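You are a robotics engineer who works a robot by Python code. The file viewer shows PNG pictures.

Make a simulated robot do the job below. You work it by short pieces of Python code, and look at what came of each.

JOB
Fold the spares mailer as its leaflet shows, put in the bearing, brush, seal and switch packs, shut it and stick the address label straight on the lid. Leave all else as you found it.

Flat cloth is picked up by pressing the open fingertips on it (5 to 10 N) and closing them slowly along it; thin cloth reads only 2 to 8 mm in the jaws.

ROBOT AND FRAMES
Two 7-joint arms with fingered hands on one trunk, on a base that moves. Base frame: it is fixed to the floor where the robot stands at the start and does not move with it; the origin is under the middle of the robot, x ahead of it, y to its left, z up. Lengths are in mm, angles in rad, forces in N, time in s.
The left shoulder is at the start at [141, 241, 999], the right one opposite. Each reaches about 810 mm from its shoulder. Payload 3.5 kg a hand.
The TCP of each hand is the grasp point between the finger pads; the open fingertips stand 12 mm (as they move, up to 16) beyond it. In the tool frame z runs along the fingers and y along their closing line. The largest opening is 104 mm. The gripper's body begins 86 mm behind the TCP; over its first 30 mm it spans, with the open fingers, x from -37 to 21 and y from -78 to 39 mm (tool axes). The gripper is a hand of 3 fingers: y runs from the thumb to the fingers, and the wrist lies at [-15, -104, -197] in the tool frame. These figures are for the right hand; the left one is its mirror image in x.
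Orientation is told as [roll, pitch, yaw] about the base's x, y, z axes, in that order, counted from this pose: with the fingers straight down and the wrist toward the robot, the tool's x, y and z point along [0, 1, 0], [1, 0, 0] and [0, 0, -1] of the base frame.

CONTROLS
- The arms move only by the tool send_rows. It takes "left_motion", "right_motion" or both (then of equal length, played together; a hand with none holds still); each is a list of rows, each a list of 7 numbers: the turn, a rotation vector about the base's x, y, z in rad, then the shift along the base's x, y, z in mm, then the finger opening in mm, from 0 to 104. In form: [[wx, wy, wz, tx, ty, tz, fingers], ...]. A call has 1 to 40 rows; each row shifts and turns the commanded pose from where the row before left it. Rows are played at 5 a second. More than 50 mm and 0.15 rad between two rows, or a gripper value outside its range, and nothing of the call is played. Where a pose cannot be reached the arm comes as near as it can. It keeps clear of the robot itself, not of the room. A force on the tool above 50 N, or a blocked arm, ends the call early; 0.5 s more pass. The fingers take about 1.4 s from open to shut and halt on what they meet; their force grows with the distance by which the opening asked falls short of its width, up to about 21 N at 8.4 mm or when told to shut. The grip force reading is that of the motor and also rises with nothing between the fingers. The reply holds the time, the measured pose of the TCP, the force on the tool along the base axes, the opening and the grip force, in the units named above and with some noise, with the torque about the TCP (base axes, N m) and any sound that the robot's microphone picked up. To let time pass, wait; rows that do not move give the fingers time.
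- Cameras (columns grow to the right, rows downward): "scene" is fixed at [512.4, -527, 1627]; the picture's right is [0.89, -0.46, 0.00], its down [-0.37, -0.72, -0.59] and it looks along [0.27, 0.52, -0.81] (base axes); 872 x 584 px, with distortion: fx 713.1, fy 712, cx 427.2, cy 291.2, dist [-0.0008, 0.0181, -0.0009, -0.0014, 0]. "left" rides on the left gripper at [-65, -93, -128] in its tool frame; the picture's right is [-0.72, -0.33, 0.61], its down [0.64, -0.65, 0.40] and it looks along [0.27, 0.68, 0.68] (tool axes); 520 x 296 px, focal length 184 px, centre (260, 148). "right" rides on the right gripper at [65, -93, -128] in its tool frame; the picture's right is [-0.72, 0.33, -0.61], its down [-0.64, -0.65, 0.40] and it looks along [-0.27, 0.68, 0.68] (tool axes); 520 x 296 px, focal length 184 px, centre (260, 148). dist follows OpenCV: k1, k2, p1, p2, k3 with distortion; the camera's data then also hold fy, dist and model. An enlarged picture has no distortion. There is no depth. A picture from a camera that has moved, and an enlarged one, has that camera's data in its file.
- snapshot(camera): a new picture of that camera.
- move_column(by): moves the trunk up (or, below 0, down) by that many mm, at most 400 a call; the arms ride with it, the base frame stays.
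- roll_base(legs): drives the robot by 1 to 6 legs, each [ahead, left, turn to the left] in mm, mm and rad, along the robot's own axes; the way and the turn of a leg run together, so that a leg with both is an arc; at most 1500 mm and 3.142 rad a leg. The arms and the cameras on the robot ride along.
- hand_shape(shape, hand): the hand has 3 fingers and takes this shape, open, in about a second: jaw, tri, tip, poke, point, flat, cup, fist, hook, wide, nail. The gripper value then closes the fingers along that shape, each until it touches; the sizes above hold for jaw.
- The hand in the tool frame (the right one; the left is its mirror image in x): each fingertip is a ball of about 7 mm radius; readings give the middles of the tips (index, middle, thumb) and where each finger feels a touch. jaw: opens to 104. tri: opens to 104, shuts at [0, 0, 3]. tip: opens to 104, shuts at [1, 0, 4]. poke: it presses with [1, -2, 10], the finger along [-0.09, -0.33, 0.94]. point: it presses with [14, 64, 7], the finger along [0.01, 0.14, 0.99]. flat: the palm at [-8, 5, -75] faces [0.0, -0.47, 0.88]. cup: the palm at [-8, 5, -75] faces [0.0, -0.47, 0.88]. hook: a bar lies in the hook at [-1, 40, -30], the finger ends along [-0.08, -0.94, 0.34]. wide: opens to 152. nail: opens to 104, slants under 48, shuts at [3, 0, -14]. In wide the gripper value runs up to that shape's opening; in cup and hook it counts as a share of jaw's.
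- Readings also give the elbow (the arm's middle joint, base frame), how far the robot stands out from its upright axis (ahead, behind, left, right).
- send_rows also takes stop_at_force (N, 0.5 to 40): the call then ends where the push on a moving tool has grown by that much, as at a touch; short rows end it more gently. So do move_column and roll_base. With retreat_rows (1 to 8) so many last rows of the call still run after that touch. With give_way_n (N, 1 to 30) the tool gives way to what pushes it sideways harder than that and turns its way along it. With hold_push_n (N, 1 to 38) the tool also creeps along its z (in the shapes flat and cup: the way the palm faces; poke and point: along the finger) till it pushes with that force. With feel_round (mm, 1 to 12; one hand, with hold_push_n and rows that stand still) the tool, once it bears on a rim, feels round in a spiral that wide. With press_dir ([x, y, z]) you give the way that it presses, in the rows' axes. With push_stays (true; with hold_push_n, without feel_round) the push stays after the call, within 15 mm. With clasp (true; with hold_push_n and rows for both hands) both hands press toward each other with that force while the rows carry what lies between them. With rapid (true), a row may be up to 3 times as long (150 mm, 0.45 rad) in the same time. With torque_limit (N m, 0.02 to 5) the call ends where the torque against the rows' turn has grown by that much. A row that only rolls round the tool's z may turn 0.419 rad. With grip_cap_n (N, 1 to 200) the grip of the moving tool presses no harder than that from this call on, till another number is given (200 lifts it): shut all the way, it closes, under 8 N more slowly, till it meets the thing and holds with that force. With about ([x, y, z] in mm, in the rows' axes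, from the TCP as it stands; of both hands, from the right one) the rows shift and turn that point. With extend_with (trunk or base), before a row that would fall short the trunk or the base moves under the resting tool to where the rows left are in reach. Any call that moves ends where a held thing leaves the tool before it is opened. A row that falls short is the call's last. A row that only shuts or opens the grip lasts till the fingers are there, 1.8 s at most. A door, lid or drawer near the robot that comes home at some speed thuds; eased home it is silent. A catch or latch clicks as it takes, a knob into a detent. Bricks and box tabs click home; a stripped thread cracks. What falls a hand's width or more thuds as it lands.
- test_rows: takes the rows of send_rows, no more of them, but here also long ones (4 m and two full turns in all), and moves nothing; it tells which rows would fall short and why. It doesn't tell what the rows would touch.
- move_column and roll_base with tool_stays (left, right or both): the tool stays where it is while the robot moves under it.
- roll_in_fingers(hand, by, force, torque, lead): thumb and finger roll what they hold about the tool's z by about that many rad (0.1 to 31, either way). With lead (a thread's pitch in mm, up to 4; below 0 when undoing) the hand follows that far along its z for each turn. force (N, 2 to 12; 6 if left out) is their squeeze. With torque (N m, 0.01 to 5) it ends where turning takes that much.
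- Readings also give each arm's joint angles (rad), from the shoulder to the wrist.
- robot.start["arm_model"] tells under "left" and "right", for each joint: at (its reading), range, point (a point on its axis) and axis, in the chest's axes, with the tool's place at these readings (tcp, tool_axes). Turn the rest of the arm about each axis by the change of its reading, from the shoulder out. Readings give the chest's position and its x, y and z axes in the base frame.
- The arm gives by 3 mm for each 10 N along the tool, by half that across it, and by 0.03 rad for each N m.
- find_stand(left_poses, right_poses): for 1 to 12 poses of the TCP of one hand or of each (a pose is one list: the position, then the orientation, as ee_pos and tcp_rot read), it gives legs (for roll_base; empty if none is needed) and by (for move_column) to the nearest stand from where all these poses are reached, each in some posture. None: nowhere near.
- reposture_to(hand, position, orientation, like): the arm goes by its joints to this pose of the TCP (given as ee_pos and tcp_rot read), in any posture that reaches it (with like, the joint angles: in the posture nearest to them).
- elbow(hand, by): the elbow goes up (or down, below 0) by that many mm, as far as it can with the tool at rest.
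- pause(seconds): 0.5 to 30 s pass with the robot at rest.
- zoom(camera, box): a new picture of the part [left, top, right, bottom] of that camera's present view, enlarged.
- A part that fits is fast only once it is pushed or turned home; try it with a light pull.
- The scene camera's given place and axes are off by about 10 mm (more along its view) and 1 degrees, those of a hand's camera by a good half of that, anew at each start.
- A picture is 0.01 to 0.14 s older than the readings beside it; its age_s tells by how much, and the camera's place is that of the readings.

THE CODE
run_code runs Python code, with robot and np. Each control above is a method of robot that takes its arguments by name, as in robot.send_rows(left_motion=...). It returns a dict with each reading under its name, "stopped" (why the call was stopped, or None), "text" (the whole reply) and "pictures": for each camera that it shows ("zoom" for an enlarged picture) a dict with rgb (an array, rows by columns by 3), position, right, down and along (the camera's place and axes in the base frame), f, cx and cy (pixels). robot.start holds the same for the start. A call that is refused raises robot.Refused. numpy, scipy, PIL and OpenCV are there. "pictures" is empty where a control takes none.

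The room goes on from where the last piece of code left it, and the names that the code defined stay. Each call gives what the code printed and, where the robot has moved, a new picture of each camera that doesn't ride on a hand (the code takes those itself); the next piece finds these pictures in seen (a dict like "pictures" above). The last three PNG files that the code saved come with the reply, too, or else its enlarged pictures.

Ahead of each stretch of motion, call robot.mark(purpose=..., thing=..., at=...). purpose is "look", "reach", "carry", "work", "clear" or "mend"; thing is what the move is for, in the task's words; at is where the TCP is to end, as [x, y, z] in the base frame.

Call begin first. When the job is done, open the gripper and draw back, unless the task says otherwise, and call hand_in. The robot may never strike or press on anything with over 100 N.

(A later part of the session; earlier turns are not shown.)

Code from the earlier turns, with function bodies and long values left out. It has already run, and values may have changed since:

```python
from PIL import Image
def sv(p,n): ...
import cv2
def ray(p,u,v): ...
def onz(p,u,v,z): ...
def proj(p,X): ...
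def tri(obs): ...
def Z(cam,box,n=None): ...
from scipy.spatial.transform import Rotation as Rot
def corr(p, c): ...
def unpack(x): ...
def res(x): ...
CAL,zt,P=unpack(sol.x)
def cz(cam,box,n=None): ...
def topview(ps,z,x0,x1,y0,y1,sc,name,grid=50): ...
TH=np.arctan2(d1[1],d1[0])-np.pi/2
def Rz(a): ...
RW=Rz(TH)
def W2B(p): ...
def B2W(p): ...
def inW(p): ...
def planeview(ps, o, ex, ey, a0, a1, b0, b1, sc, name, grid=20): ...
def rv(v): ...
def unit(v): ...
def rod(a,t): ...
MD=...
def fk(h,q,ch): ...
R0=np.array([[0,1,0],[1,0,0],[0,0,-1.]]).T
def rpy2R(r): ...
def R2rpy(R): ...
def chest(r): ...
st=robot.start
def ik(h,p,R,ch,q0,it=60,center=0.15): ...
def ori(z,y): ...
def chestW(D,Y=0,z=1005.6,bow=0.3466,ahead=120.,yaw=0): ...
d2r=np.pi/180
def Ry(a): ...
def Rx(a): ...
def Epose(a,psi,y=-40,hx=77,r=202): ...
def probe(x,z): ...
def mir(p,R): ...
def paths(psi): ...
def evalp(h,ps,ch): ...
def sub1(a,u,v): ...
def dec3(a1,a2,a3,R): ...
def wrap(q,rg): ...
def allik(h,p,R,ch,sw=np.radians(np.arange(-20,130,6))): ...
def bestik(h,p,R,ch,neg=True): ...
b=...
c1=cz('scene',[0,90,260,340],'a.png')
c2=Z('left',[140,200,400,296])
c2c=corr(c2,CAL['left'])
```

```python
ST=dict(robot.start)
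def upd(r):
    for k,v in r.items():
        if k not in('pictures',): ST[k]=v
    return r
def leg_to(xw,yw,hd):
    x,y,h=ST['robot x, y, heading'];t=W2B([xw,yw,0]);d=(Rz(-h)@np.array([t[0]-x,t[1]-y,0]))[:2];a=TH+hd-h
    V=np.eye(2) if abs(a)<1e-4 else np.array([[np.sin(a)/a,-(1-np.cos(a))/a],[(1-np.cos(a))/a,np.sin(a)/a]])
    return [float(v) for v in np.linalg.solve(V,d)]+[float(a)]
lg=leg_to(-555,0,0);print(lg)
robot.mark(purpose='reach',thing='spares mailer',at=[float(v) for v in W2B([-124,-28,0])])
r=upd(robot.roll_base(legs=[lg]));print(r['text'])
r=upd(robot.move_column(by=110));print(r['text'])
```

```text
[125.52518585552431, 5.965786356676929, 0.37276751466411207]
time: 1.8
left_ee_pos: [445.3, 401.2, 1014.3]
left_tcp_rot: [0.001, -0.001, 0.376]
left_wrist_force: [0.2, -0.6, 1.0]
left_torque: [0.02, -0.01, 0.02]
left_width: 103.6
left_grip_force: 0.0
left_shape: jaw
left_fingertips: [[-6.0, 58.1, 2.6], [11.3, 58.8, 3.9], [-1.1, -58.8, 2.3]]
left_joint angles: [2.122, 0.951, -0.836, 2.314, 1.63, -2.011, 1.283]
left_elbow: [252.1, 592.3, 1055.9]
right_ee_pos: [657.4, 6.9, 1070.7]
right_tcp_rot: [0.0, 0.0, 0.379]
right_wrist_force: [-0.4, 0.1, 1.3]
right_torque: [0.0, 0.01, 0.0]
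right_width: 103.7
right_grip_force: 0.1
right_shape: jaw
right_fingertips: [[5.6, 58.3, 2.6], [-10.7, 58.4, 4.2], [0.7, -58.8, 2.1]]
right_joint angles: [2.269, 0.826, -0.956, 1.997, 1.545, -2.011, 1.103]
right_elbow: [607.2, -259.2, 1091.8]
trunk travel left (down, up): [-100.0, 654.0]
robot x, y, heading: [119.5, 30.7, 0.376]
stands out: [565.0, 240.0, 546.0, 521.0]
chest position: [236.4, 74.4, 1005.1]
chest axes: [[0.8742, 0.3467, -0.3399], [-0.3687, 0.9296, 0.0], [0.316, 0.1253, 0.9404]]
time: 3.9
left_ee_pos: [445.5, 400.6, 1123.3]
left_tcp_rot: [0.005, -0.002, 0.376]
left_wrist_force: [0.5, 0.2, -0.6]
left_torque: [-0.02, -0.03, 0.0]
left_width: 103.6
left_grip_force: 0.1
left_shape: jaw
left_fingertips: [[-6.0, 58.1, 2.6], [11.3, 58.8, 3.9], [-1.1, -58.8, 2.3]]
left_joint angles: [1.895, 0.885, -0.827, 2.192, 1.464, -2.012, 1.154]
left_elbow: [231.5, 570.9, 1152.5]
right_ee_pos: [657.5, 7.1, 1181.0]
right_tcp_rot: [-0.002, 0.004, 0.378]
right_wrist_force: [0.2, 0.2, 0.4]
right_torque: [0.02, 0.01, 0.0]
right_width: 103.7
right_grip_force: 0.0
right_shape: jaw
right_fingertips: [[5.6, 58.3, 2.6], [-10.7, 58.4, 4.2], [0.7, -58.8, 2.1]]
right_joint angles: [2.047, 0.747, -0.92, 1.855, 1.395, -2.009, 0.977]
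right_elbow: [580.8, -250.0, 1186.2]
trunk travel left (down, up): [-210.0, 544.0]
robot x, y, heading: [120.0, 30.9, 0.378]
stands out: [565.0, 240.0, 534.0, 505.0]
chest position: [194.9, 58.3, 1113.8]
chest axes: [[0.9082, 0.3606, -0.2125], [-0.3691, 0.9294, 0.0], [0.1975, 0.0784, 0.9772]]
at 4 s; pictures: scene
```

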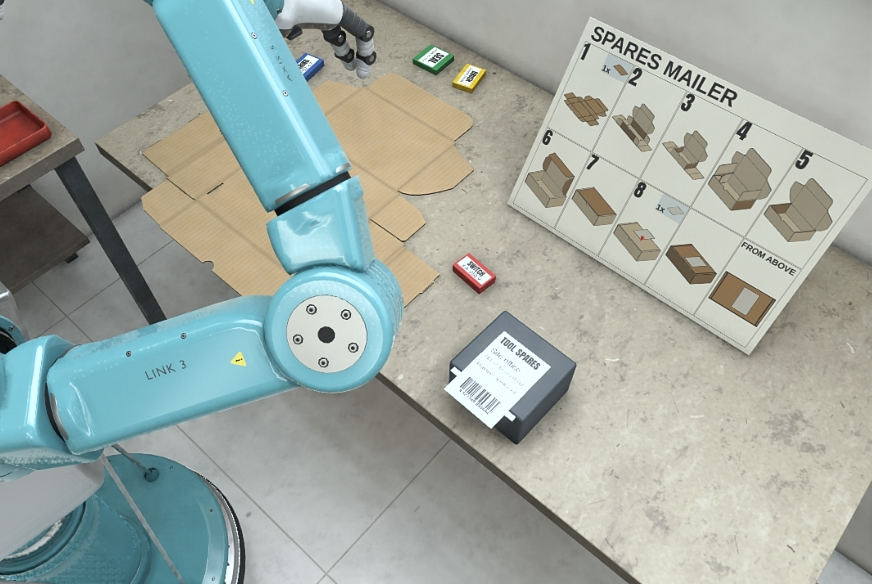

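```python
def shot(cam,box=None):
    p=robot.snapshot(camera=cam)['pictures'][cam] if box is None else Z(cam,box)
    return inW(corr(p,CAL[cam]))
def blank(pos=(0,0,0),yaw=0,tilt=0,front=0,back=0,lid=0,tuck=0,ears=(0,0,0,0),side=(0,0),inner=(0,0),dust=(0,0)):
    # panels as 3D polygons (mid-plane); angles in degrees; ears FL,FR,BL,BR; pairs L,R
    def T(R,t): M=np.eye(4);M[:3,:3]=R;M[:3,3]=t;return M
    def H(pt,ax,a): R=rv(np.array(ax,float)*a*d2r);pt=np.array(pt,float);return T(R,pt-R@pt)
    B=T(Rz(yaw*d2r),np.array(pos,float)+[0,0,-1.3])@H([-77,0,0],[0,1,0],tilt)
    out={}
    def add(n,M,poly): out[n]=(M@np.array([[x,y,0,1] for x,y in poly],float).T).T[:,:3]
    add('base',B,[(-77,-120),(77,-120),(77,120),(-77,120)])
    F=B@H([-77,0,0],[0,1,0],front);add('front',F,[(-77,-117),(-77,117),(-148,117),(-148,-117)])
    K=B@H([77,0,0],[0,-1,0],back);add('back',K,[(77,-117),(148,-117),(148,117),(77,117)])
    Ld=K@H([148,0,0],[0,-1,0],lid);add('lid',Ld,[(148,-109),(297,-109),(297,109),(148,109)])
    add('tuck',Ld@H([297,0,0],[0,-1,0],tuck),[(297,-105),(345,-105),(363,-87),(363,87),(345,105),(297,105)])
    for i,(s,n) in enumerate(((1,'L'),(-1,'R'))):
        add('earF'+n,F@H([0,117*s,0],[s,0,0],ears[i]),[(-79,117*s),(-79,189*s),(-130,189*s),(-143,163*s),(-146,117*s)])
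        add('earB'+n,K@H([0,117*s,0],[s,0,0],ears[2+i]),[(79,117*s),(79,189*s),(130,189*s),(143,163*s),(146,117*s)])
        S=B@H([0,120*s,0],[s,0,0],side[i]);add('side'+n,S,[(-77,120*s),(77,120*s),(77,193*s),(-77,193*s)])
        I=S@H([0,193*s,0],[s,0,0],inner[i]/2)@H([0,200*s,0],[s,0,0],inner[i]/2);add('inner'+n,I,[(-73.5,200*s),(73.5,200*s),(70,270*s),(-70,270*s)])
        add('dust'+n,Ld@H([0,109*s,0],[s,0,0],dust[i]),[(151,109*s),(291,109*s),(268,172*s),(213,172*s),(175,149*s),(157,130*s)])
    return out
def overlay(p,polys,name,sc=1,pts=()):
    im=cv2.resize(np.ascontiguousarray(p['rgb']),None,fx=sc,fy=sc,interpolation=cv2.INTER_CUBIC)
    for n,Q in polys.items():
        if min((np.array(Q)-p['position'])@p['along'])<10: continue
        uv=np.array([proj(p,q) for q in Q]);uv=(uv+.5)*sc-.5
        cv2.polylines(im,[np.round(uv*8).astype(np.int32)],True,(255,0,0),1,cv2.LINE_AA,3)
    for q in pts:
        cv2.circle(im,tuple(int(v) for v in (proj(p,q)+.5)*sc),3,(0,255,0),1)
    Image.fromarray(im).save(name)
pl=shot('left');pr=shot('right')
overlay(pl,blank(),'a.png',2);overlay(pr,blank(),'b.png',2)
def poseW(h): return B2W(ST[h+'_ee_pos']),RW.T@rpy2R(ST[h+'_tcp_rot'])
def chW(): c=chest(ST);return B2W(c[0]),RW.T@c[1]
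print(poseW('left')[0],poseW('right')[0],chW()[0])
```

```text
[-121.3  224.2  336.3] [ -68.1 -219.6  394. ] [-479.8   -2.6  326.8]
at 4 s; pictures: a.png, b.png
```

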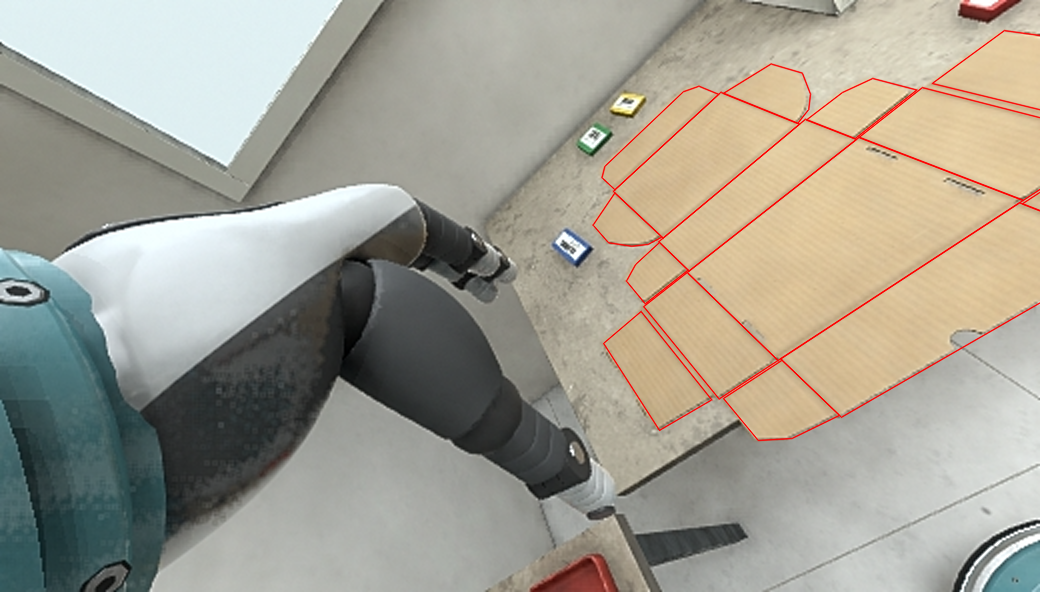

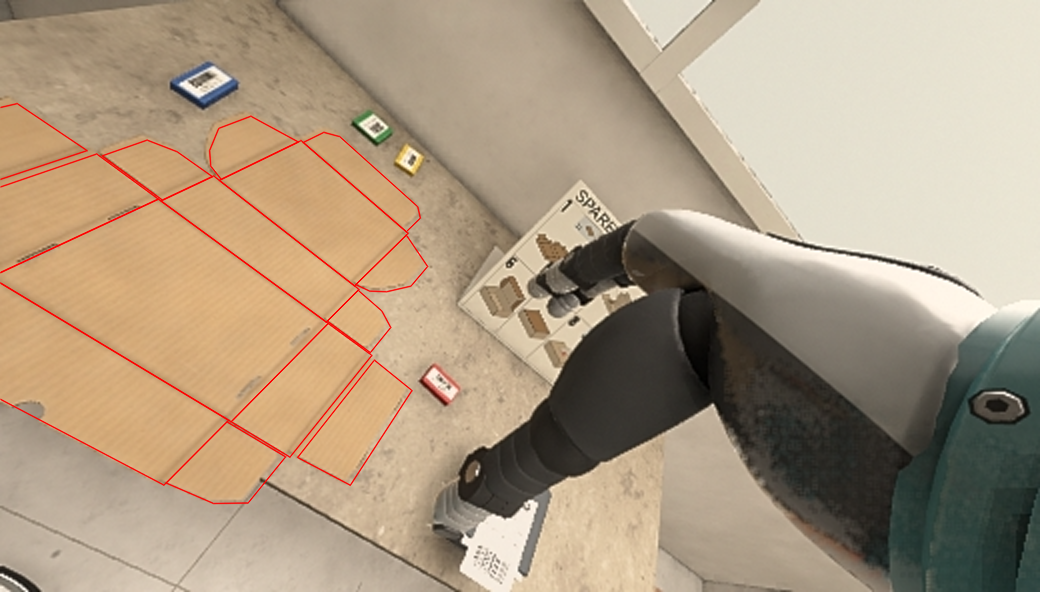

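```python
from scipy.interpolate import CubicSpline,PchipInterpolator,Akima1DInterpolator
from scipy.spatial.transform import RotationSpline,Slerp
CMD={}
def sync(*hs):
    for h in hs or('left','right'):
        p,R=poseW(h);CMD[h]=(p,R,CMD[h][2] if h in CMD else 104.)
sync()
def ang(A,B): return np.linalg.norm(Rot.from_matrix(B@A.T).as_rotvec())
def dense(wps,v=35,w=.12,smooth=True):
    # wps: list of (p,R,opening[,speed]); returns fine samples and their time in rows
    Pn=np.array([x[0] for x in wps],float);G=np.array([x[2] for x in wps],float);Rs=Rot.from_matrix([x[1] for x in wps])
    vs=[(x[3] if len(x)>3 else v) for x in wps[1:]]
    dt=[max(np.linalg.norm(Pn[i+1]-Pn[i])/vs[i],ang(wps[i][1],wps[i+1][1])/w,abs(G[i+1]-G[i])/14,.3) for i in range(len(wps)-1)]
    T=np.concatenate([[0],np.cumsum(dt)]);t=np.linspace(0,T[-1],max(200,int(T[-1]*12)))
    if smooth and len(wps)>2:
        p=PchipInterpolator(T,Pn)(t)
        Q=Rs.as_quat()
        for i in range(1,len(Q)):
            if Q[i]@Q[i-1]<0:Q[i]*=-1
        R=Rot.from_quat(PchipInterpolator(T,Q)(t))
    else:
        p=np.array([np.interp(t,T,Pn[:,k]) for k in range(3)]).T;R=Slerp(T,Rs)(t)
    g=np.interp(t,T,G)
    ds=np.maximum.reduce([np.diff(t),np.linalg.norm(np.diff(p,axis=0),axis=1)/44,(R[1:]*R[:-1].inv()).magnitude()/.135])
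    return np.concatenate([[0],np.cumsum(ds)]),p,R,g
def sample(dn,n=None,e0=True,e1=True):
    s,p,R,g=dn;n0=int(np.ceil(s[-1]+.5*e0+.5*e1+.3));n=max(n or 0,n0)
    wv=np.ones(n)
    if n>2:
        if e0: wv[0]=.5
        if e1: wv[-1]=.5
    u=np.minimum(np.cumsum(wv)/wv.sum()*s[-1],s[-1])
    Rm=Slerp(s,R)(u).as_matrix()
    return [(np.array([np.interp(x,s,p[:,k]) for k in range(3)]),Rm[i],float(np.interp(x,s,g))) for i,x in enumerate(u)]
def path(h,wps,n=None,start=None,e0=True,e1=True,**k): return sample(dense([(start or CMD[h])[:3]]+list(wps),**k),n,e0,e1)
def torows(h,ps,start=None):
    p0,Rp=(start or CMD[h])[:2];rows=[]
    for p,R,g in ps:
        rows.append([float(x) for x in list(RW@Rot.from_matrix(R@Rp.T).as_rotvec())+list(RW@(p-p0))+[min(104,max(0,g))]]);p0,Rp=p,R
    return rows
def pad(a,b):
    if a and b:
        n=max(len(a),len(b));a=a+[a[-1]]*(n-len(a));b=b+[b[-1]]*(n-len(b))
    return a,b
def test(left=None,right=None):
    left,right=pad(left,right);k={}
    for h,ps in(('left',left),('right',right)):
        if ps:
            if len(ps)>40: ps=[ps[int(i)] for i in np.round(np.linspace(0,len(ps)-1,40))]
            k[h+'_motion']=torows(h,ps)
    return robot.test_rows(**k)['text']
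def brief(r):
    s=f"t={r['time']} stopped={r['stopped']}"
    for h in('left','right'):
        p,R=poseW(h);s+=f"\n {h}: p={p} err={p-CMD[h][0]} aerr={np.degrees(ang(R,CMD[h][1])):.1f} F={RW.T@np.array(r[h+'_wrist_force'])} T={(RW.T@np.array(r[h+'_torque'])).round(3).tolist()} w={r[h+'_width']} g={r[h+'_grip_force']} elb={B2W(r[h+'_elbow']).round()} q={np.round(r[h+'_joint angles'],2).tolist()}"
    kn=('time','trunk','robot x','stands','chest','left_ee','left_tcp','left_wrist_force:','left_torque:','left_width','left_grip','left_shape','left_joint','left_elbow','left_fingertips','right_ee','right_tcp','right_wrist_force:','right_torque:','right_width','right_grip','right_shape','right_joint','right_elbow','right_fingertips')
    for l in r['text'].split('\n'):
        if not l.startswith(kn): s+='\n  '+l
    return s
def go(left=None,right=None,quiet=False,**kw):
    left,right=pad(left,right);n=len(left or right);nc=-(-n//40);step=-(-n//nc)
    for i in range(0,n,step):
        k={h+'_motion':torows(h,ps[i:i+step]) for h,ps in(('left',left),('right',right)) if ps}
        r=upd(robot.send_rows(**k,**kw))
        for h,ps in(('left',left),('right',right)):
            if ps: CMD[h]=ps[i:i+step][-1]
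        if not quiet: print(brief(r))
        if r['stopped']:
            sync(*[h for h,ps in(('left',left),('right',right)) if ps]);break
    return r
def mark(purpose,thing,p): robot.mark(purpose=purpose,thing=thing,at=[float(round(v,1)) for v in W2B(p)])
PSI=28
def Rfront(a): return Epose(a,PSI)[1]
pg=np.array([-124,-28,-1.]);Rg=Rfront(10)
pre=pg-50*Rg[:,2]+[0,0,-6]
pa=path('right',[(np.array([-120,-150,200.]),Rfront(60),80),(np.array([-172,-70,45.]),Rfront(20),55),(pre,Rg,48,20)])
print(len(pa),test(right=pa))
for p,R,g in pa[::2]:
    b=bestik('right',p,R,chW(),False);print(p,round(b[0],2),b[2],b[1].round(2).tolist())
```

```text
16 right hand would fall short: row 5, 6, 7, 8, 9, 10, 11, 12, 13, 14, 15, 16 (row 5: joint 4 at its end (1 is at the shoulder); short by 34.0 mm and 0.105 rad; another posture of the arm reaches the last pose; with extend_with the robot looks for a place from which the rows are in reach)
right fingertips at the last pose, as now bent (base frame): [[510.0, 136.0, 846.0], [524.0, 126.0, 845.0], [495.0, 124.0, 730.0]]
[ -72.  -214.7  377.8] 0.42 [-301.1 -465.6  453.5] [2.47, 0.92, -1.51, 1.97, 1.61, -1.59, 1.07]
[ -88.2 -193.9  313.7] 0.15 [-256.  -465.8  294.8] [1.53, 0.88, -0.58, 2.36, 1.19, -1.81, 1.19]
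[-104.7 -171.6  252.9] -0.13 [-260.2 -300.2  101.6] [0.85, 0.19, 0.01, 2.64, 0.57, -2.11, 0.61]
[-121.4 -148.1  195.6] -0.25 [-390.  -158.    40.2] [0.36, -0.3, 0.19, 2.76, 0.41, -1.76, 0.01]
[-142.6 -120.6  140.2] -0.18 [-559.  -143.5   54.3] [-0.24, -0.34, 0.07, 2.69, 0.68, -1.04, -0.39]
[-162.6  -93.    90. ] 0.09 [-634.3 -156.8   90.7] [-0.53, -0.29, -0.04, 2.43, 1.43, -0.58, -1.32]
[-172.   -69.9   44.7] 0.42 [-627.1 -246.4   70.2] [-0.46, 0.03, -0.26, 2.1, -0.46, 0.5, 0.51]
[-169.5  -54.5    8.5] 0.71 [-549.3 -330.5   46.7] [-0.18, 0.35, -0.65, 1.8, 0.38, 0.8, -0.28]
at 4 s; pictures: scene
```

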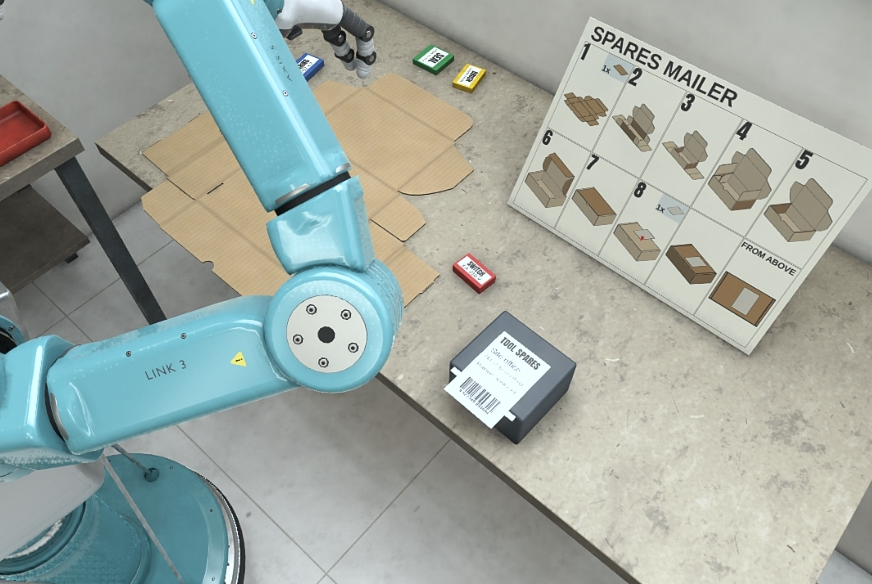

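```python
def wrist(h,p,R): return p+R@MD[h]['wt']
def show(h,ps,step=2):
    ch=chW();S=ch[0]+ch[1]@MD[h]['S']
    for p,R,g in ps[::step]:
        b=bestik(h,p,R,ch,False);w=wrist(h,p,R)
        print(p.round(),'wr',w.round(),round(np.linalg.norm(w-S)),'m',round(b[0],2),None if b[2] is None else b[2].round(),None if b[1] is None else b[1].round(1).tolist())
pa=path('right',[(np.array([-50,-130,230.]),Rfront(80),85),(np.array([-115,-70,85.]),Rfront(48),62),(np.array([-168,-55,25.]),Rfront(22),52),(pre,Rg,48,20)])
print(len(pa),test(right=pa));show('right',pa)
def Fp(a,lift=0,dx=0): return np.array([-77+dx,-28,-1.3+lift])+Ry(a*d2r)@np.array([-47,0,0])
pb=path('right',[(pg,Rg,48),(Fp(45,3),Rfront(45),0),(Fp(90,4),Rfront(90),0),(Fp(90,200,-20),Rfront(100),0),(Fp(90,2,-58),Rfront(70),0),(Fp(125,2,-58),Rfront(125),0)],start=pa[-1])
print(test(right=pa+pb));show('right',pb,3)
```

```text
18 right hand would fall short: row 10, 11, 12, 13, 14 (row 10: joint 4 at its end (1 is at the shoulder); short by 33.0 mm and 0.122 rad; another posture of the arm reaches the last pose; with extend_with the robot looks for a place from which the rows are in reach)
right fingertips at the last pose, as now bent (base frame): [[510.0, 136.0, 846.0], [524.0, 126.0, 845.0], [495.0, 124.0, 730.0]]
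[ -64. -211.  380.] wr [-167. -238.  576.] 387 m 0.41 [-293. -458.  457.] [2.5, 0.9, -1.5, 1.9, 1.6, -1.6, 1.0]
[ -53. -178.  323.] wr [-163. -245.  506.] 349 m 0.46 [-266. -470.  376.] [2.0, 0.9, -1.2, 2.1, 1.4, -1.5, 1.2]
[ -50. -148.  266.] wr [-173. -241.  429.] 306 m 0.28 [-242. -437.  240.] [1.3, 0.8, -0.6, 2.2, 1.1, -1.7, 1.2]
[ -52. -121.  210.] wr [-190. -231.  347.] 270 m 0.14 [-275. -307.   91.] [0.8, 0.2, -0.2, 2.4, 0.6, -1.8, 0.8]
[-76. -94. 149.] wr [-239. -204.  254.] 234 m -0.0 [-411. -130.   46.] [0.3, -0.4, -0.0, 2.5, 0.2, -1.5, 0.0]
[-108.  -73.   96.] wr [-293. -179.  161.] 240 m 0.02 [-548. -143.   51.] [-0.2, -0.3, -0.2, 2.5, 0.4, -0.9, -0.3]
[-138.  -63.   61.] wr [-334. -169.   84.] 279 m 0.17 [-612. -192.   66.] [-0.4, -0.2, -0.2, 2.3, 0.9, -0.4, -0.9]
[-166.  -57.   33.] wr [-362. -162.   12.] 335 m 0.4 [-625. -239.   69.] [-0.5, 0.0, -0.3, 2.1, -0.5, 0.4, 0.6]
[-168.  -52.    7.] wr [-354. -158.  -57.] 403 m 0.7 [-550. -330.   47.] [-0.2, 0.3, -0.6, 1.8, 0.4, 0.8, -0.3]
right hand would fall short: row 8, 9, 10, 11 (row 8: joint 4 at its end (1 is at the shoulder); short by 64.0 mm and 0.244 rad; another posture of the arm reaches the last pose; with extend_with the robot looks for a place from which the rows are in reach)
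right fingertips at the last pose, as now bent (base frame): [[592.0, 194.0, 794.0], [593.0, 179.0, 786.0], [504.0, 153.0, 859.0]]
[-149.  -41.   -0.] wr [-332. -147.  -74.] 428 m 0.82 [-479. -355.   42.] [0.1, 0.5, -1.0, 1.7, 0.7, 1.0, -0.5]
[-117.  -28.    9.] wr [-308. -134.  -36.] 404 m 0.7 [-496. -330.   35.] [0.0, 0.4, -0.8, 1.8, 0.8, 0.6, -0.5]
[-112.  -28.   32.] wr [-306. -134.   63.] 320 m 0.33 [-571. -222.   42.] [-0.3, -0.0, -0.4, 2.2, 0.2, -0.2, -0.1]
[-97. -28.  40.] wr [-268. -133.  140.] 287 m 0.2 [-517. -196.   29.] [-0.1, -0.1, -0.4, 2.3, -0.0, -0.9, 0.3]
[-80. -28.  45.] wr [-202. -134.  200.] 305 m 0.27 [-413. -197.   27.] [0.3, -0.1, -0.4, 2.2, 0.1, -1.5, 0.5]
[-79. -28.  87.] wr [-172. -134.  261.] 314 m 0.31 [-292. -310.   79.] [0.7, 0.3, -0.6, 2.2, 0.5, -1.7, 1.1]
[-90. -28. 213.] wr [-167. -134.  395.] 321 m 0.34 [-195. -375.  255.] [1.5, 0.5, -1.0, 2.2, 1.1, -1.6, 1.6]
[-106.  -28.  216.] wr [-194. -134.  393.] 295 m 0.23 [-197. -363.  232.] [1.4, 0.5, -0.9, 2.3, 1.0, -1.8, 1.6]
[-129.  -28.   92.] wr [-269. -134.  229.] 238 m 0.01 [-473. -143.   37.] [0.1, -0.3, -0.4, 2.5, -0.1, -1.5, 0.3]
[-135.  -28.   45.] wr [-288. -134.  170.] 255 m 0.08 [-539. -145.   47.] [-0.2, -0.3, -0.4, 2.4, -0.0, -1.1, 0.1]
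[-130.  -28.   41.] wr [-252. -134.  196.] 266 m 0.12 [-473. -170.   29.] [0.1, -0.2, -0.4, 2.4, -0.0, -1.5, 0.4]
[-120.  -28.   39.] wr [-173. -134.  229.] 321 m 0.34 [-293. -346.   91.] [0.8, 0.4, -0.8, 2.2, 0.6, -1.6, 1.3]
[-108.  -28.   39.] wr [ -98. -134.  236.] 388 m 0.63 [-217. -386.  211.] [1.3, 0.6, -1.3, 1.9, 1.3, -1.3, 1.5]
at 4 s; pictures: scene
```

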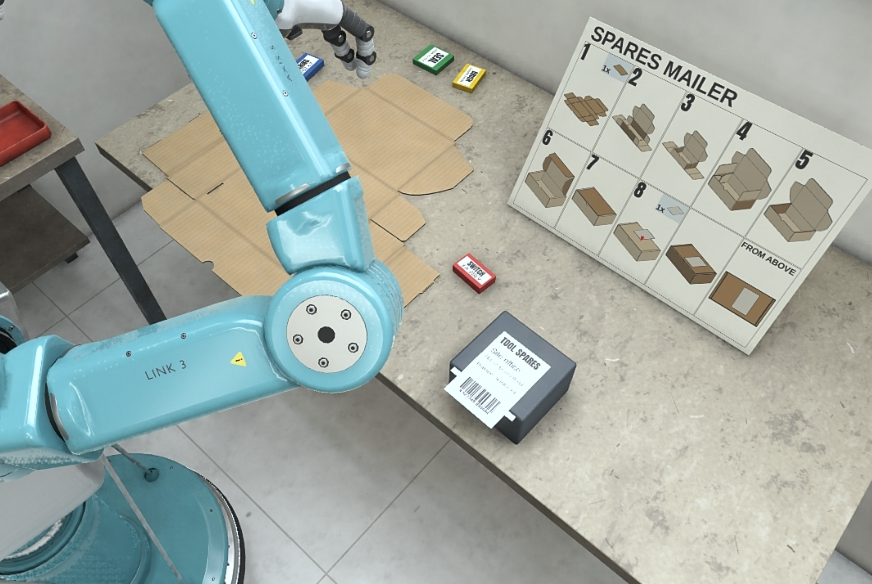

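```python
for PSI in(0,12,28):
    Rg=Rfront(10);pre=pg-45*Rg[:,2]+[0,0,-5]
    pa=path('right',[(np.array([-20,-110,200.]),Rfront(88),80),(np.array([-85,-50,65.]),Rfront(60),56),(np.array([-158,-42,28.]),Rfront(25),50),(pre,Rg,48,20)])
    print(PSI,len(pa),test(right=pa).split('right fingertips')[0])
    pb=path('right',[(pg,Rg,48),(Fp(45,3),Rfront(45),0),(Fp(90,4),Rfront(90),0),(Fp(90,200,-20),Rfront(100),0)],start=pa[-1])
    print(test(right=pa+pb).split('right fingertips')[0])
    pc=path('right',[(Fp(80,2,-58),Rfront(80),0),(Fp(125,2,-58),Rfront(125),0)],start=pb[-1])
    print(test(right=pa+pb+pc).split('right fingertips')[0])
```

```text
0 20 right hand would fall short: row 15, 16, 17 (row 15: the arm would meet the robot's body; short by 17.0 mm and 0.122 rad; another posture of the arm reaches the last pose; with extend_with the robot looks for a place from which the rows are in reach)

right hand would fall short: row 15, 16, 17 (row 15: the arm would meet the robot's body; short by 17.0 mm and 0.122 rad; another posture of the arm reaches the last pose; with extend_with the robot looks for a place from which the rows are in reach)

right hand would fall short: row 11, 12, 13, 14 (row 11: the arm would meet the robot's body; short by 17.0 mm and 0.122 rad; another posture of the arm reaches the last pose; with extend_with the robot looks for a place from which the rows are in reach)

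12 20 every row is in reach

every row is in reach

every row is in reach

28 20 every row is in reach

every row is in reach

every row is in reach
at 4 s; pictures: scene
```

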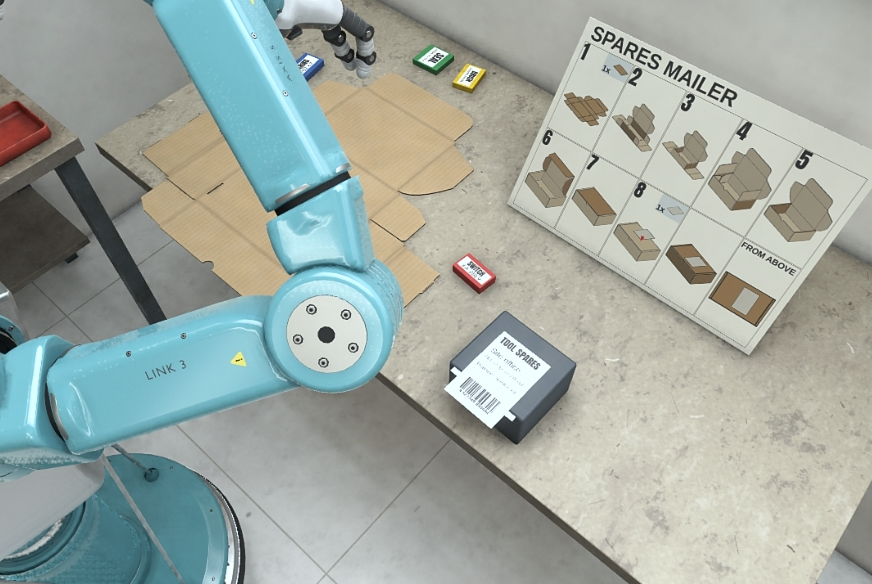

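```python
def seg(a,b,ra,rb,n=5): return [(np.array(a,float)*(1-t)+np.array(b,float)*t,ra*(1-t)+rb*t) for t in np.linspace(0,1,n)]
def hand_sph(h,g):
    t=g/104.;L=lambda a,b:np.array(a,float)*(1-t)+np.array(b,float)*t
    S={}
    it=np.array([6,7+g/2,3.5]);mt=np.array([-11,7+g/2,4]);tt=np.array([0,-7.5-g/2,3])
    ip=L([9,20,-32],[9,46,-32]);mp=L([-13,31,-30],[-13,63,-38]);idp=L([7,12,-10],[7,55,-10]);mdp=L([-11,17,-9],[-11,63,-11])
    S['itip']=[(it,7.5)];S['mtip']=[(mt,7.5)];S['ttip']=[(tt,8)]
    S['index']=seg(idp,ip,8,9,3)+seg(ip,[12,30,-78],9,10);S['middle']=seg(mdp,mp,8,9,3)+seg(mp,[-16,26,-80],9,10)
    ti=L([0,-14,-14],[0,-54,-17]);tm=L([0,-24,-46],[0,-44,-47])
    S['thumb']=seg(ti,tm,9,12,3)+seg(tm,[0,-30,-85],14,16,4)
    S['palm']=sum([seg([x,18,-84],[x-8,-48,-118],18,24) for x in(-10,6)],[])
    S['flange']=[(np.array([-15,-64,-143.]),42)];S['wrist']=[(np.array([-15,-104,-197.]),55)];S['cam']=[(np.array([65,-97,-134.]),22)]
    m=np.array([-1 if h=='left' else 1,1,1])
    return {k:[(c*m,r) for c,r in v] for k,v in S.items()}
def d_poly(X,Q):
    n=unit(np.cross(Q[1]-Q[0],Q[2]-Q[0]));dn=(X-Q[0])@n;Y=X-dn[:,None]*n;ins=np.ones(len(X),bool);de=np.full(len(X),1e9);c=Q.mean(0)
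    for a,b in zip(Q,np.roll(Q,-1,0)):
        e=b-a;ins&=(np.cross(e,Y-a)@n)*(np.cross(e,c-a)@n)>=0
        t=np.clip((X-a)@e/(e@e),0,1);de=np.minimum(de,np.linalg.norm(X-a-t[:,None]*e,axis=1))
    return np.where(ins,abs(dn),de)-1.3
def d_box(X,lo,hi):
    lo=np.array(lo,float);hi=np.array(hi,float);q=np.maximum(lo-X,X-hi);return np.linalg.norm(np.maximum(q,0),axis=1)+np.minimum(q.max(1),0)
ROOM={'table':([-107,-1300,-35],[505,355,-3]),'sidetable':([-900,388,-60],[-112,900,-5]),'tray':([-520,430,-10],[-180,700,45]),'printer':([-70,-520,-3],[55,-385,80]),'label':([-100,-520,60],[30,-420,85]),
 'bearing':([210,193,-3],[292,250,20]),'switch':([80,-338,-3],[122,-275,20]),'seal':([403,32,-3],[465,88,20]),'brush':([402,-48,-3],[472,2,16]),'wall':([505,-1300,-3],[700,900,1500]),'leaflet':([240,-760,-3],[420,-255,300])}
def clear(h,p,R,g,polys=None,elbow=None,lim=12):
    out=[];S={k:(np.array([p+R@c for c,r in v]),np.array([r for c,r in v])) for k,v in hand_sph(h,g).items()}
    if elbow is not None:
        v=seg(wrist(h,p,R),elbow,45,55,8);S['forearm']=(np.array([c for c,r in v]),np.array([r for c,r in v]))
    for k,(X,r) in S.items():
        for n,b in ROOM.items():
            d=(d_box(X,*b)-r).min()
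            if d<lim: out.append((round(float(d)),k,n))
        for n,Q in (polys or{}).items():
            d=(d_poly(X,Q)-r).min()
            if d<lim: out.append((round(float(d)),k,n))
    return sorted(out)
def chk(h,ps,polys=None,step=1,lim=10,arm=False):
    for i,(p,R,g) in list(enumerate(ps))[::step]:
        e=bestik(h,p,R,chW(),False)[2] if arm else None
        c=clear(h,p,R,g,polys(i) if callable(polys) else polys,e,lim)
        if c: print(i,p.round(),round(g),c[:5])
PSI=22;Rg=Rfront(10);pre=pg-42*Rg[:,2]+[0,0,-7]
pa=path('right',[(np.array([-25,-115,210.]),Rfront(88),80),(np.array([-95,-52,78.]),Rfront(58),56),(np.array([-158,-42,30.]),Rfront(25),50),(pre,Rg,48,20)])
print(len(pa),test(right=pa));chk('right',pa,blank(),lim=18)
chk('right',path('right',[(pg,Rg,44,10)],start=pa[-1]),blank())
```

```text
20 every row is in reach
right fingertips at the last pose, as now bent (base frame): [[512.0, 145.0, 843.0], [525.0, 134.0, 843.0], [497.0, 133.0, 728.0]]
14 [-138.  -44.   49.] 53 [(15, 'ttip', 'front')]
15 [-150.  -43.   41.] 51 [(13, 'ttip', 'front')]
16 [-157.  -42.   32.] 50 [(12, 'ttip', 'front')]
17 [-160.  -42.   20.] 49 [(14, 'ttip', 'front')]
at 4 s; pictures: scene
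```

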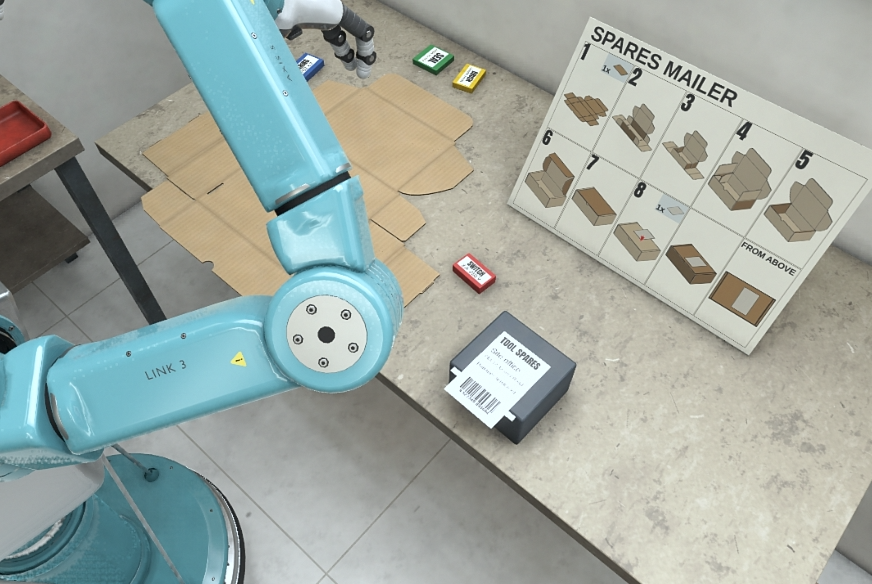

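```python
mark('reach','mailer front wall',pg)
r=go(right=pa)
pr=shot('right');overlay(pr,blank(),'a.png',2)
ps_=shot('scene',[120,130,400,350]);overlay(ps_,blank(),'b.png',1,pts=[poseW('right')[0]+poseW('right')[1]@np.array(t) for t in ST['right_fingertips']])
print(ST['right_fingertips'])
```

```text
t=8.3 stopped=None
 left: p=[-120.4  223.6  337.3] err=[ 1.  -0.6  1. ] aerr=0.5 F=[-0.4  0.4 -0.8] T=[0.009, -0.004, 0.0] w=103.6 g=0.1 elb=[-259.  459.  364.] q=[1.89, 0.89, -0.83, 2.19, 1.47, -2.01, 1.15]
 right: p=[-163.7  -43.1   -0.7] err=[-1.4  0.6  0.5] aerr=0.3 F=[ 0.5 -0.4  0.7] T=[0.009, -0.004, -0.01] w=48.5 g=0.0 elb=[-338. -364.   77.] q=[0.7, 0.51, -1.89, 1.69, -1.74, -1.61, 2.16]
  right joints allow a turn about the tool's z of: [1.571, -3.142]
[[6.2, 30.8, 3.9], [-10.8, 31.0, 4.1], [-1.0, -32.3, 2.6]]
at 8 s; pictures: scene, a.png, b.png
```

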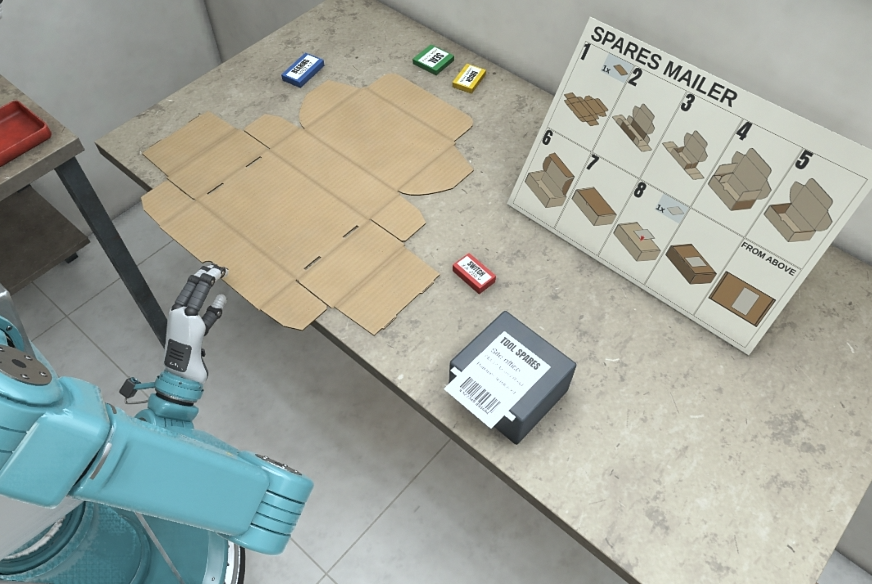

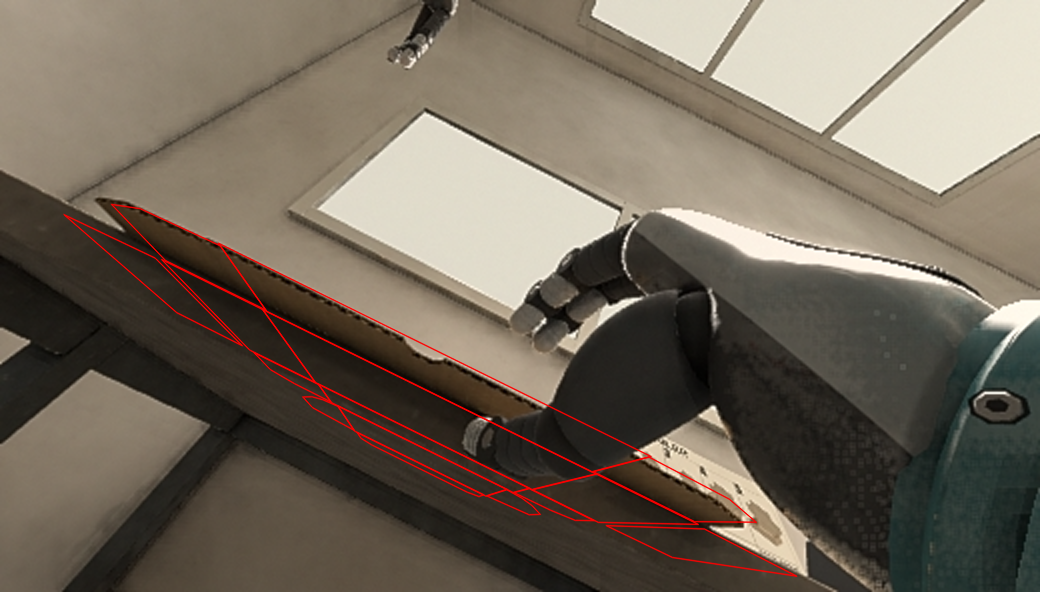

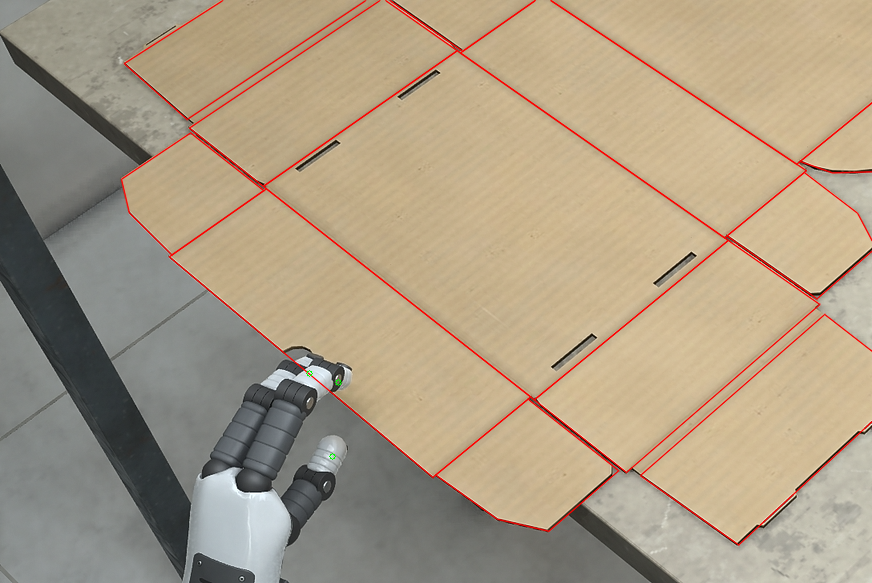

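```python
q1=shot('right',[30,85,270,215]);overlay(q1,{'front':blank()['front']},'a.png',2)
q2=shot('scene',[170,225,260,300]);overlay(q2,{'front':blank()['front']},'b.png',1,pts=[poseW('right')[0]+poseW('right')[1]@np.array(t) for t in ST['right_fingertips']])
```

```text
at 8 s; pictures: a.png, b.png
```

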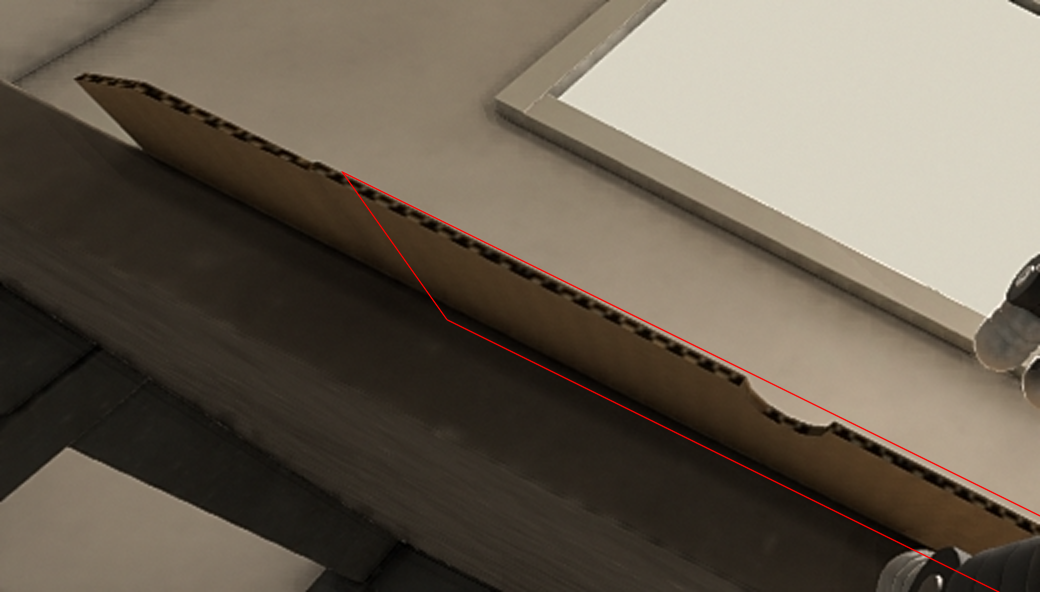

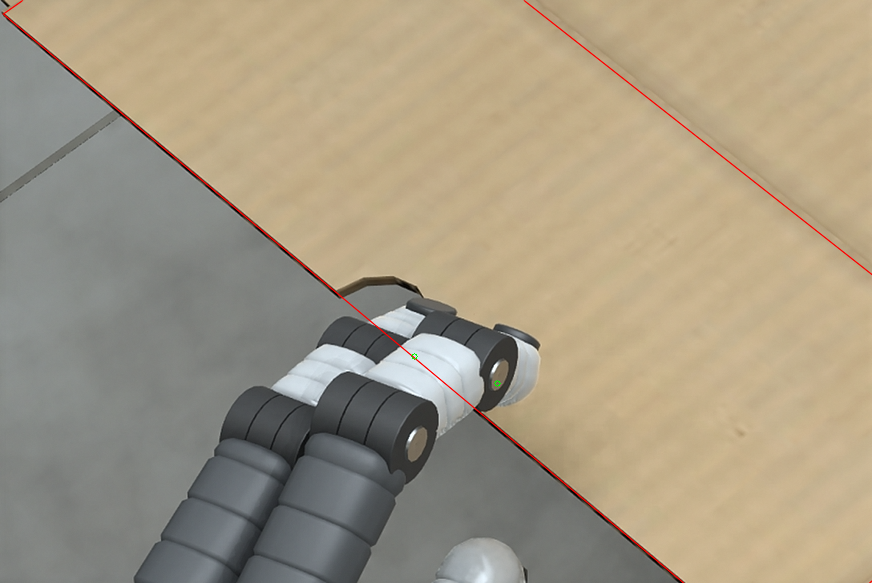

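```python
print(tri([(q1,316/2,165/2),(q2,4,14)]),tri([(q1,745/2,381/2),(q2,339,295)]))
print(onz(q2,339,295,-1.3),onz(q2,4,14,-1.3))
for uv in[(0,80),(142,148),(905,551)]:
    o,d=ray(q1,uv[0]/2,uv[1]/2);print(o+d*(-105-o[0])/d[0])
```

```text
(array([-148. ,  120.3,   -3.6]), [1.4555614350388886, 1.4555614350389323]) (array([-147.4,   13.7,   -4.1]), [1.0608405598414627, 1.0608405598415174])
[-148.    10.2   -1.3] [-147.9  116.7   -1.3]
[-105.   237.5   -4.4]
[-105.   195.5   -3.9]
[-105.   -35.4  -10.1]
at 8 s; pictures: none, as the robot has not moved
```

```python
pg=np.array([-124.5,-27,-2.5])
p1=path('right',[(pg,Rg,26,14)]);p1+=[(pg,Rg,0)]
mark('reach','mailer front wall',pg)
r=go(right=p1)
print(r['text'])
```

```text
t=11.1 stopped=None
 left: p=[-120.3  223.7  337.3] err=[ 1.  -0.5  1. ] aerr=0.5 F=[ 0.5  0.4 -0.1] T=[0.02, 0.024, -0.01] w=103.6 g=0.2 elb=[-259.  461.  365.] q=[1.89, 0.89, -0.83, 2.19, 1.47, -2.01, 1.15]
 right: p=[-124.7  -26.2   -0.6] err=[-0.2  0.8  1.9] aerr=0.2 F=[ 0.6 -0.1  0.1] T=[-0.042, -0.08, -0.02] w=0.1 g=21.2 elb=[-317. -347.   80.] q=[0.77, 0.45, -1.86, 1.61, -1.66, -1.57, 2.21]
  right_touch: [[5.3, -1.1, 4.8], [-10.9, 0.8, 4.1], [0.2, -3.9, 1.8]]
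  right joints allow a turn about the tool's z of: [1.745, -4.363]
time: 11.1
left_ee_pos: [446.6, 400.5, 1124.3]
left_tcp_rot: [0.001, 0.005, 0.377]
left_wrist_force: [0.3, 0.5, -0.1]
left_torque: [0.01, 0.03, -0.01]
left_width: 103.6
left_grip_force: 0.2
left_shape: jaw
left_fingertips: [[-6.0, 58.1, 2.6], [11.3, 58.8, 3.9], [-1.1, -58.8, 2.3]]
left_joint angles: [1.89, 0.887, -0.827, 2.189, 1.468, -2.007, 1.154]
left_elbow: [230.5, 570.5, 1151.8]
right_ee_pos: [534.0, 166.3, 786.4]
right_tcp_rot: [0.397, -1.396, 0.359]
right_wrist_force: [0.6, 0.1, 0.1]
right_torque: [-0.01, -0.09, -0.02]
right_width: 0.1
right_grip_force: 21.2
right_shape: jaw
right_fingertips: [[6.2, 2.8, 3.5], [-10.8, 5.3, 3.0], [-0.3, -8.9, 2.8]]
right_touch: [[5.3, -1.1, 4.8], [-10.9, 0.8, 4.1], [0.2, -3.9, 1.8]]
right_joint angles: [0.766, 0.449, -1.859, 1.614, -1.66, -1.566, 2.208]
right_elbow: [472.5, -203.1, 867.3]
right joints allow a turn about the tool's z of: [1.745, -4.363]
trunk travel left (down, up): [-210.0, 544.0]
robot x, y, heading: [119.9, 30.8, 0.378]
stands out: [513.0, 240.0, 534.0, 416.0]
chest position: [192.9, 58.9, 1116.2]
chest axes: [[0.9085, 0.3608, -0.2107], [-0.3691, 0.9294, 0.0], [0.1958, 0.0778, 0.9776]]
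at 11 s; pictures: scene
```

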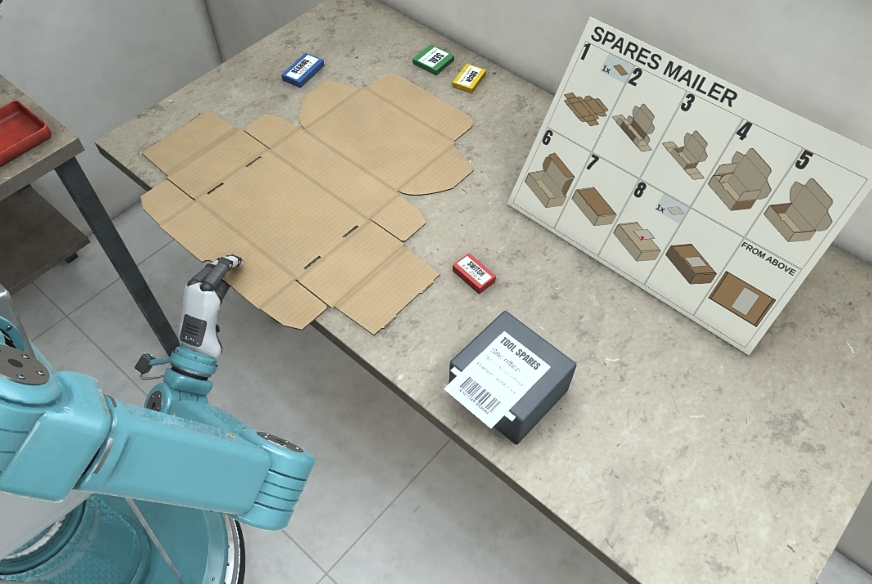

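```python
def Fp(a,lift=0,dx=0,y=-27): return np.array([-77+dx,y,-2.5+lift])+Ry(a*d2r)@np.array([-47.5,1.5*0,0])
pf=path('right',[(np.array([-124.,-27,4]),Rfront(14),0)]+[(Fp(a,3),Rfront(a),0) for a in(25,37,48,60)],w=.10)
print(len(pf),test(right=pf).split('right fingertips')[0])
mark('work','mailer front wall',pf[-1][0])
r=go(right=pf)
r=upd(robot.pause(seconds=1.0));print(brief(r))
ps_=shot('scene',[120,100,440,350]);overlay(ps_,blank(front=60),'a.png',1)
pl=shot('left',[280,20,520,240]);overlay(pl,blank(front=60),'b.png',2)
```

```text
11 every row is in reach

t=13.8 stopped=None
 left: p=[-120.5  223.7  337.2] err=[ 0.8 -0.5  0.9] aerr=0.5 F=[-0.1 -0.1 -1.2] T=[-0.013, -0.006, -0.02] w=103.6 g=0.1 elb=[-259.  461.  365.] q=[1.89, 0.89, -0.83, 2.19, 1.47, -2.01, 1.15]
 right: p=[-100.2  -27.8   42.1] err=[ 0.6 -0.8  0.5] aerr=0.5 F=[-0.5  0.3  1.8] T=[-0.02, -0.325, -0.07] w=0.1 g=21.1 elb=[-282. -396.  135.] q=[0.96, 0.62, -1.54, 2.31, -0.43, -1.37, 1.74]
  right_touch: [[6.8, -0.7, 4.8], [-11.3, 1.9, 8.5], [0.7, -5.3, 1.1]]
  right joints allow a turn about the tool's z of: [1.222, -5.934]
t=14.8 stopped=None
 left: p=[-120.4  223.7  337.3] err=[ 0.9 -0.6  1. ] aerr=0.5 F=[ 0.2  0.9 -0.1] T=[0.007, 0.019, 0.04] w=103.6 g=0.0 elb=[-259.  461.  365.] q=[1.89, 0.89, -0.83, 2.19, 1.47, -2.01, 1.15]
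 right: p=[-99.9 -27.8  42.1] err=[ 0.9 -0.8  0.5] aerr=0.6 F=[-0.9  0.1  0.1] T=[0.007, -0.282, -0.05] w=0.1 g=21.5 elb=[-282. -396.  135.] q=[0.96, 0.62, -1.54, 2.31, -0.43, -1.37, 1.74]
  left_mean force: [-0.01, -0.15, -0.01]
  right_mean force: [-0.96, -0.6, 0.95]
  right_touch: [[7.0, -0.4, 4.8], [-11.6, 2.3, 6.5], [1.1, -5.0, 1.2]]
at 15 s; pictures: scene, a.png, b.png
```

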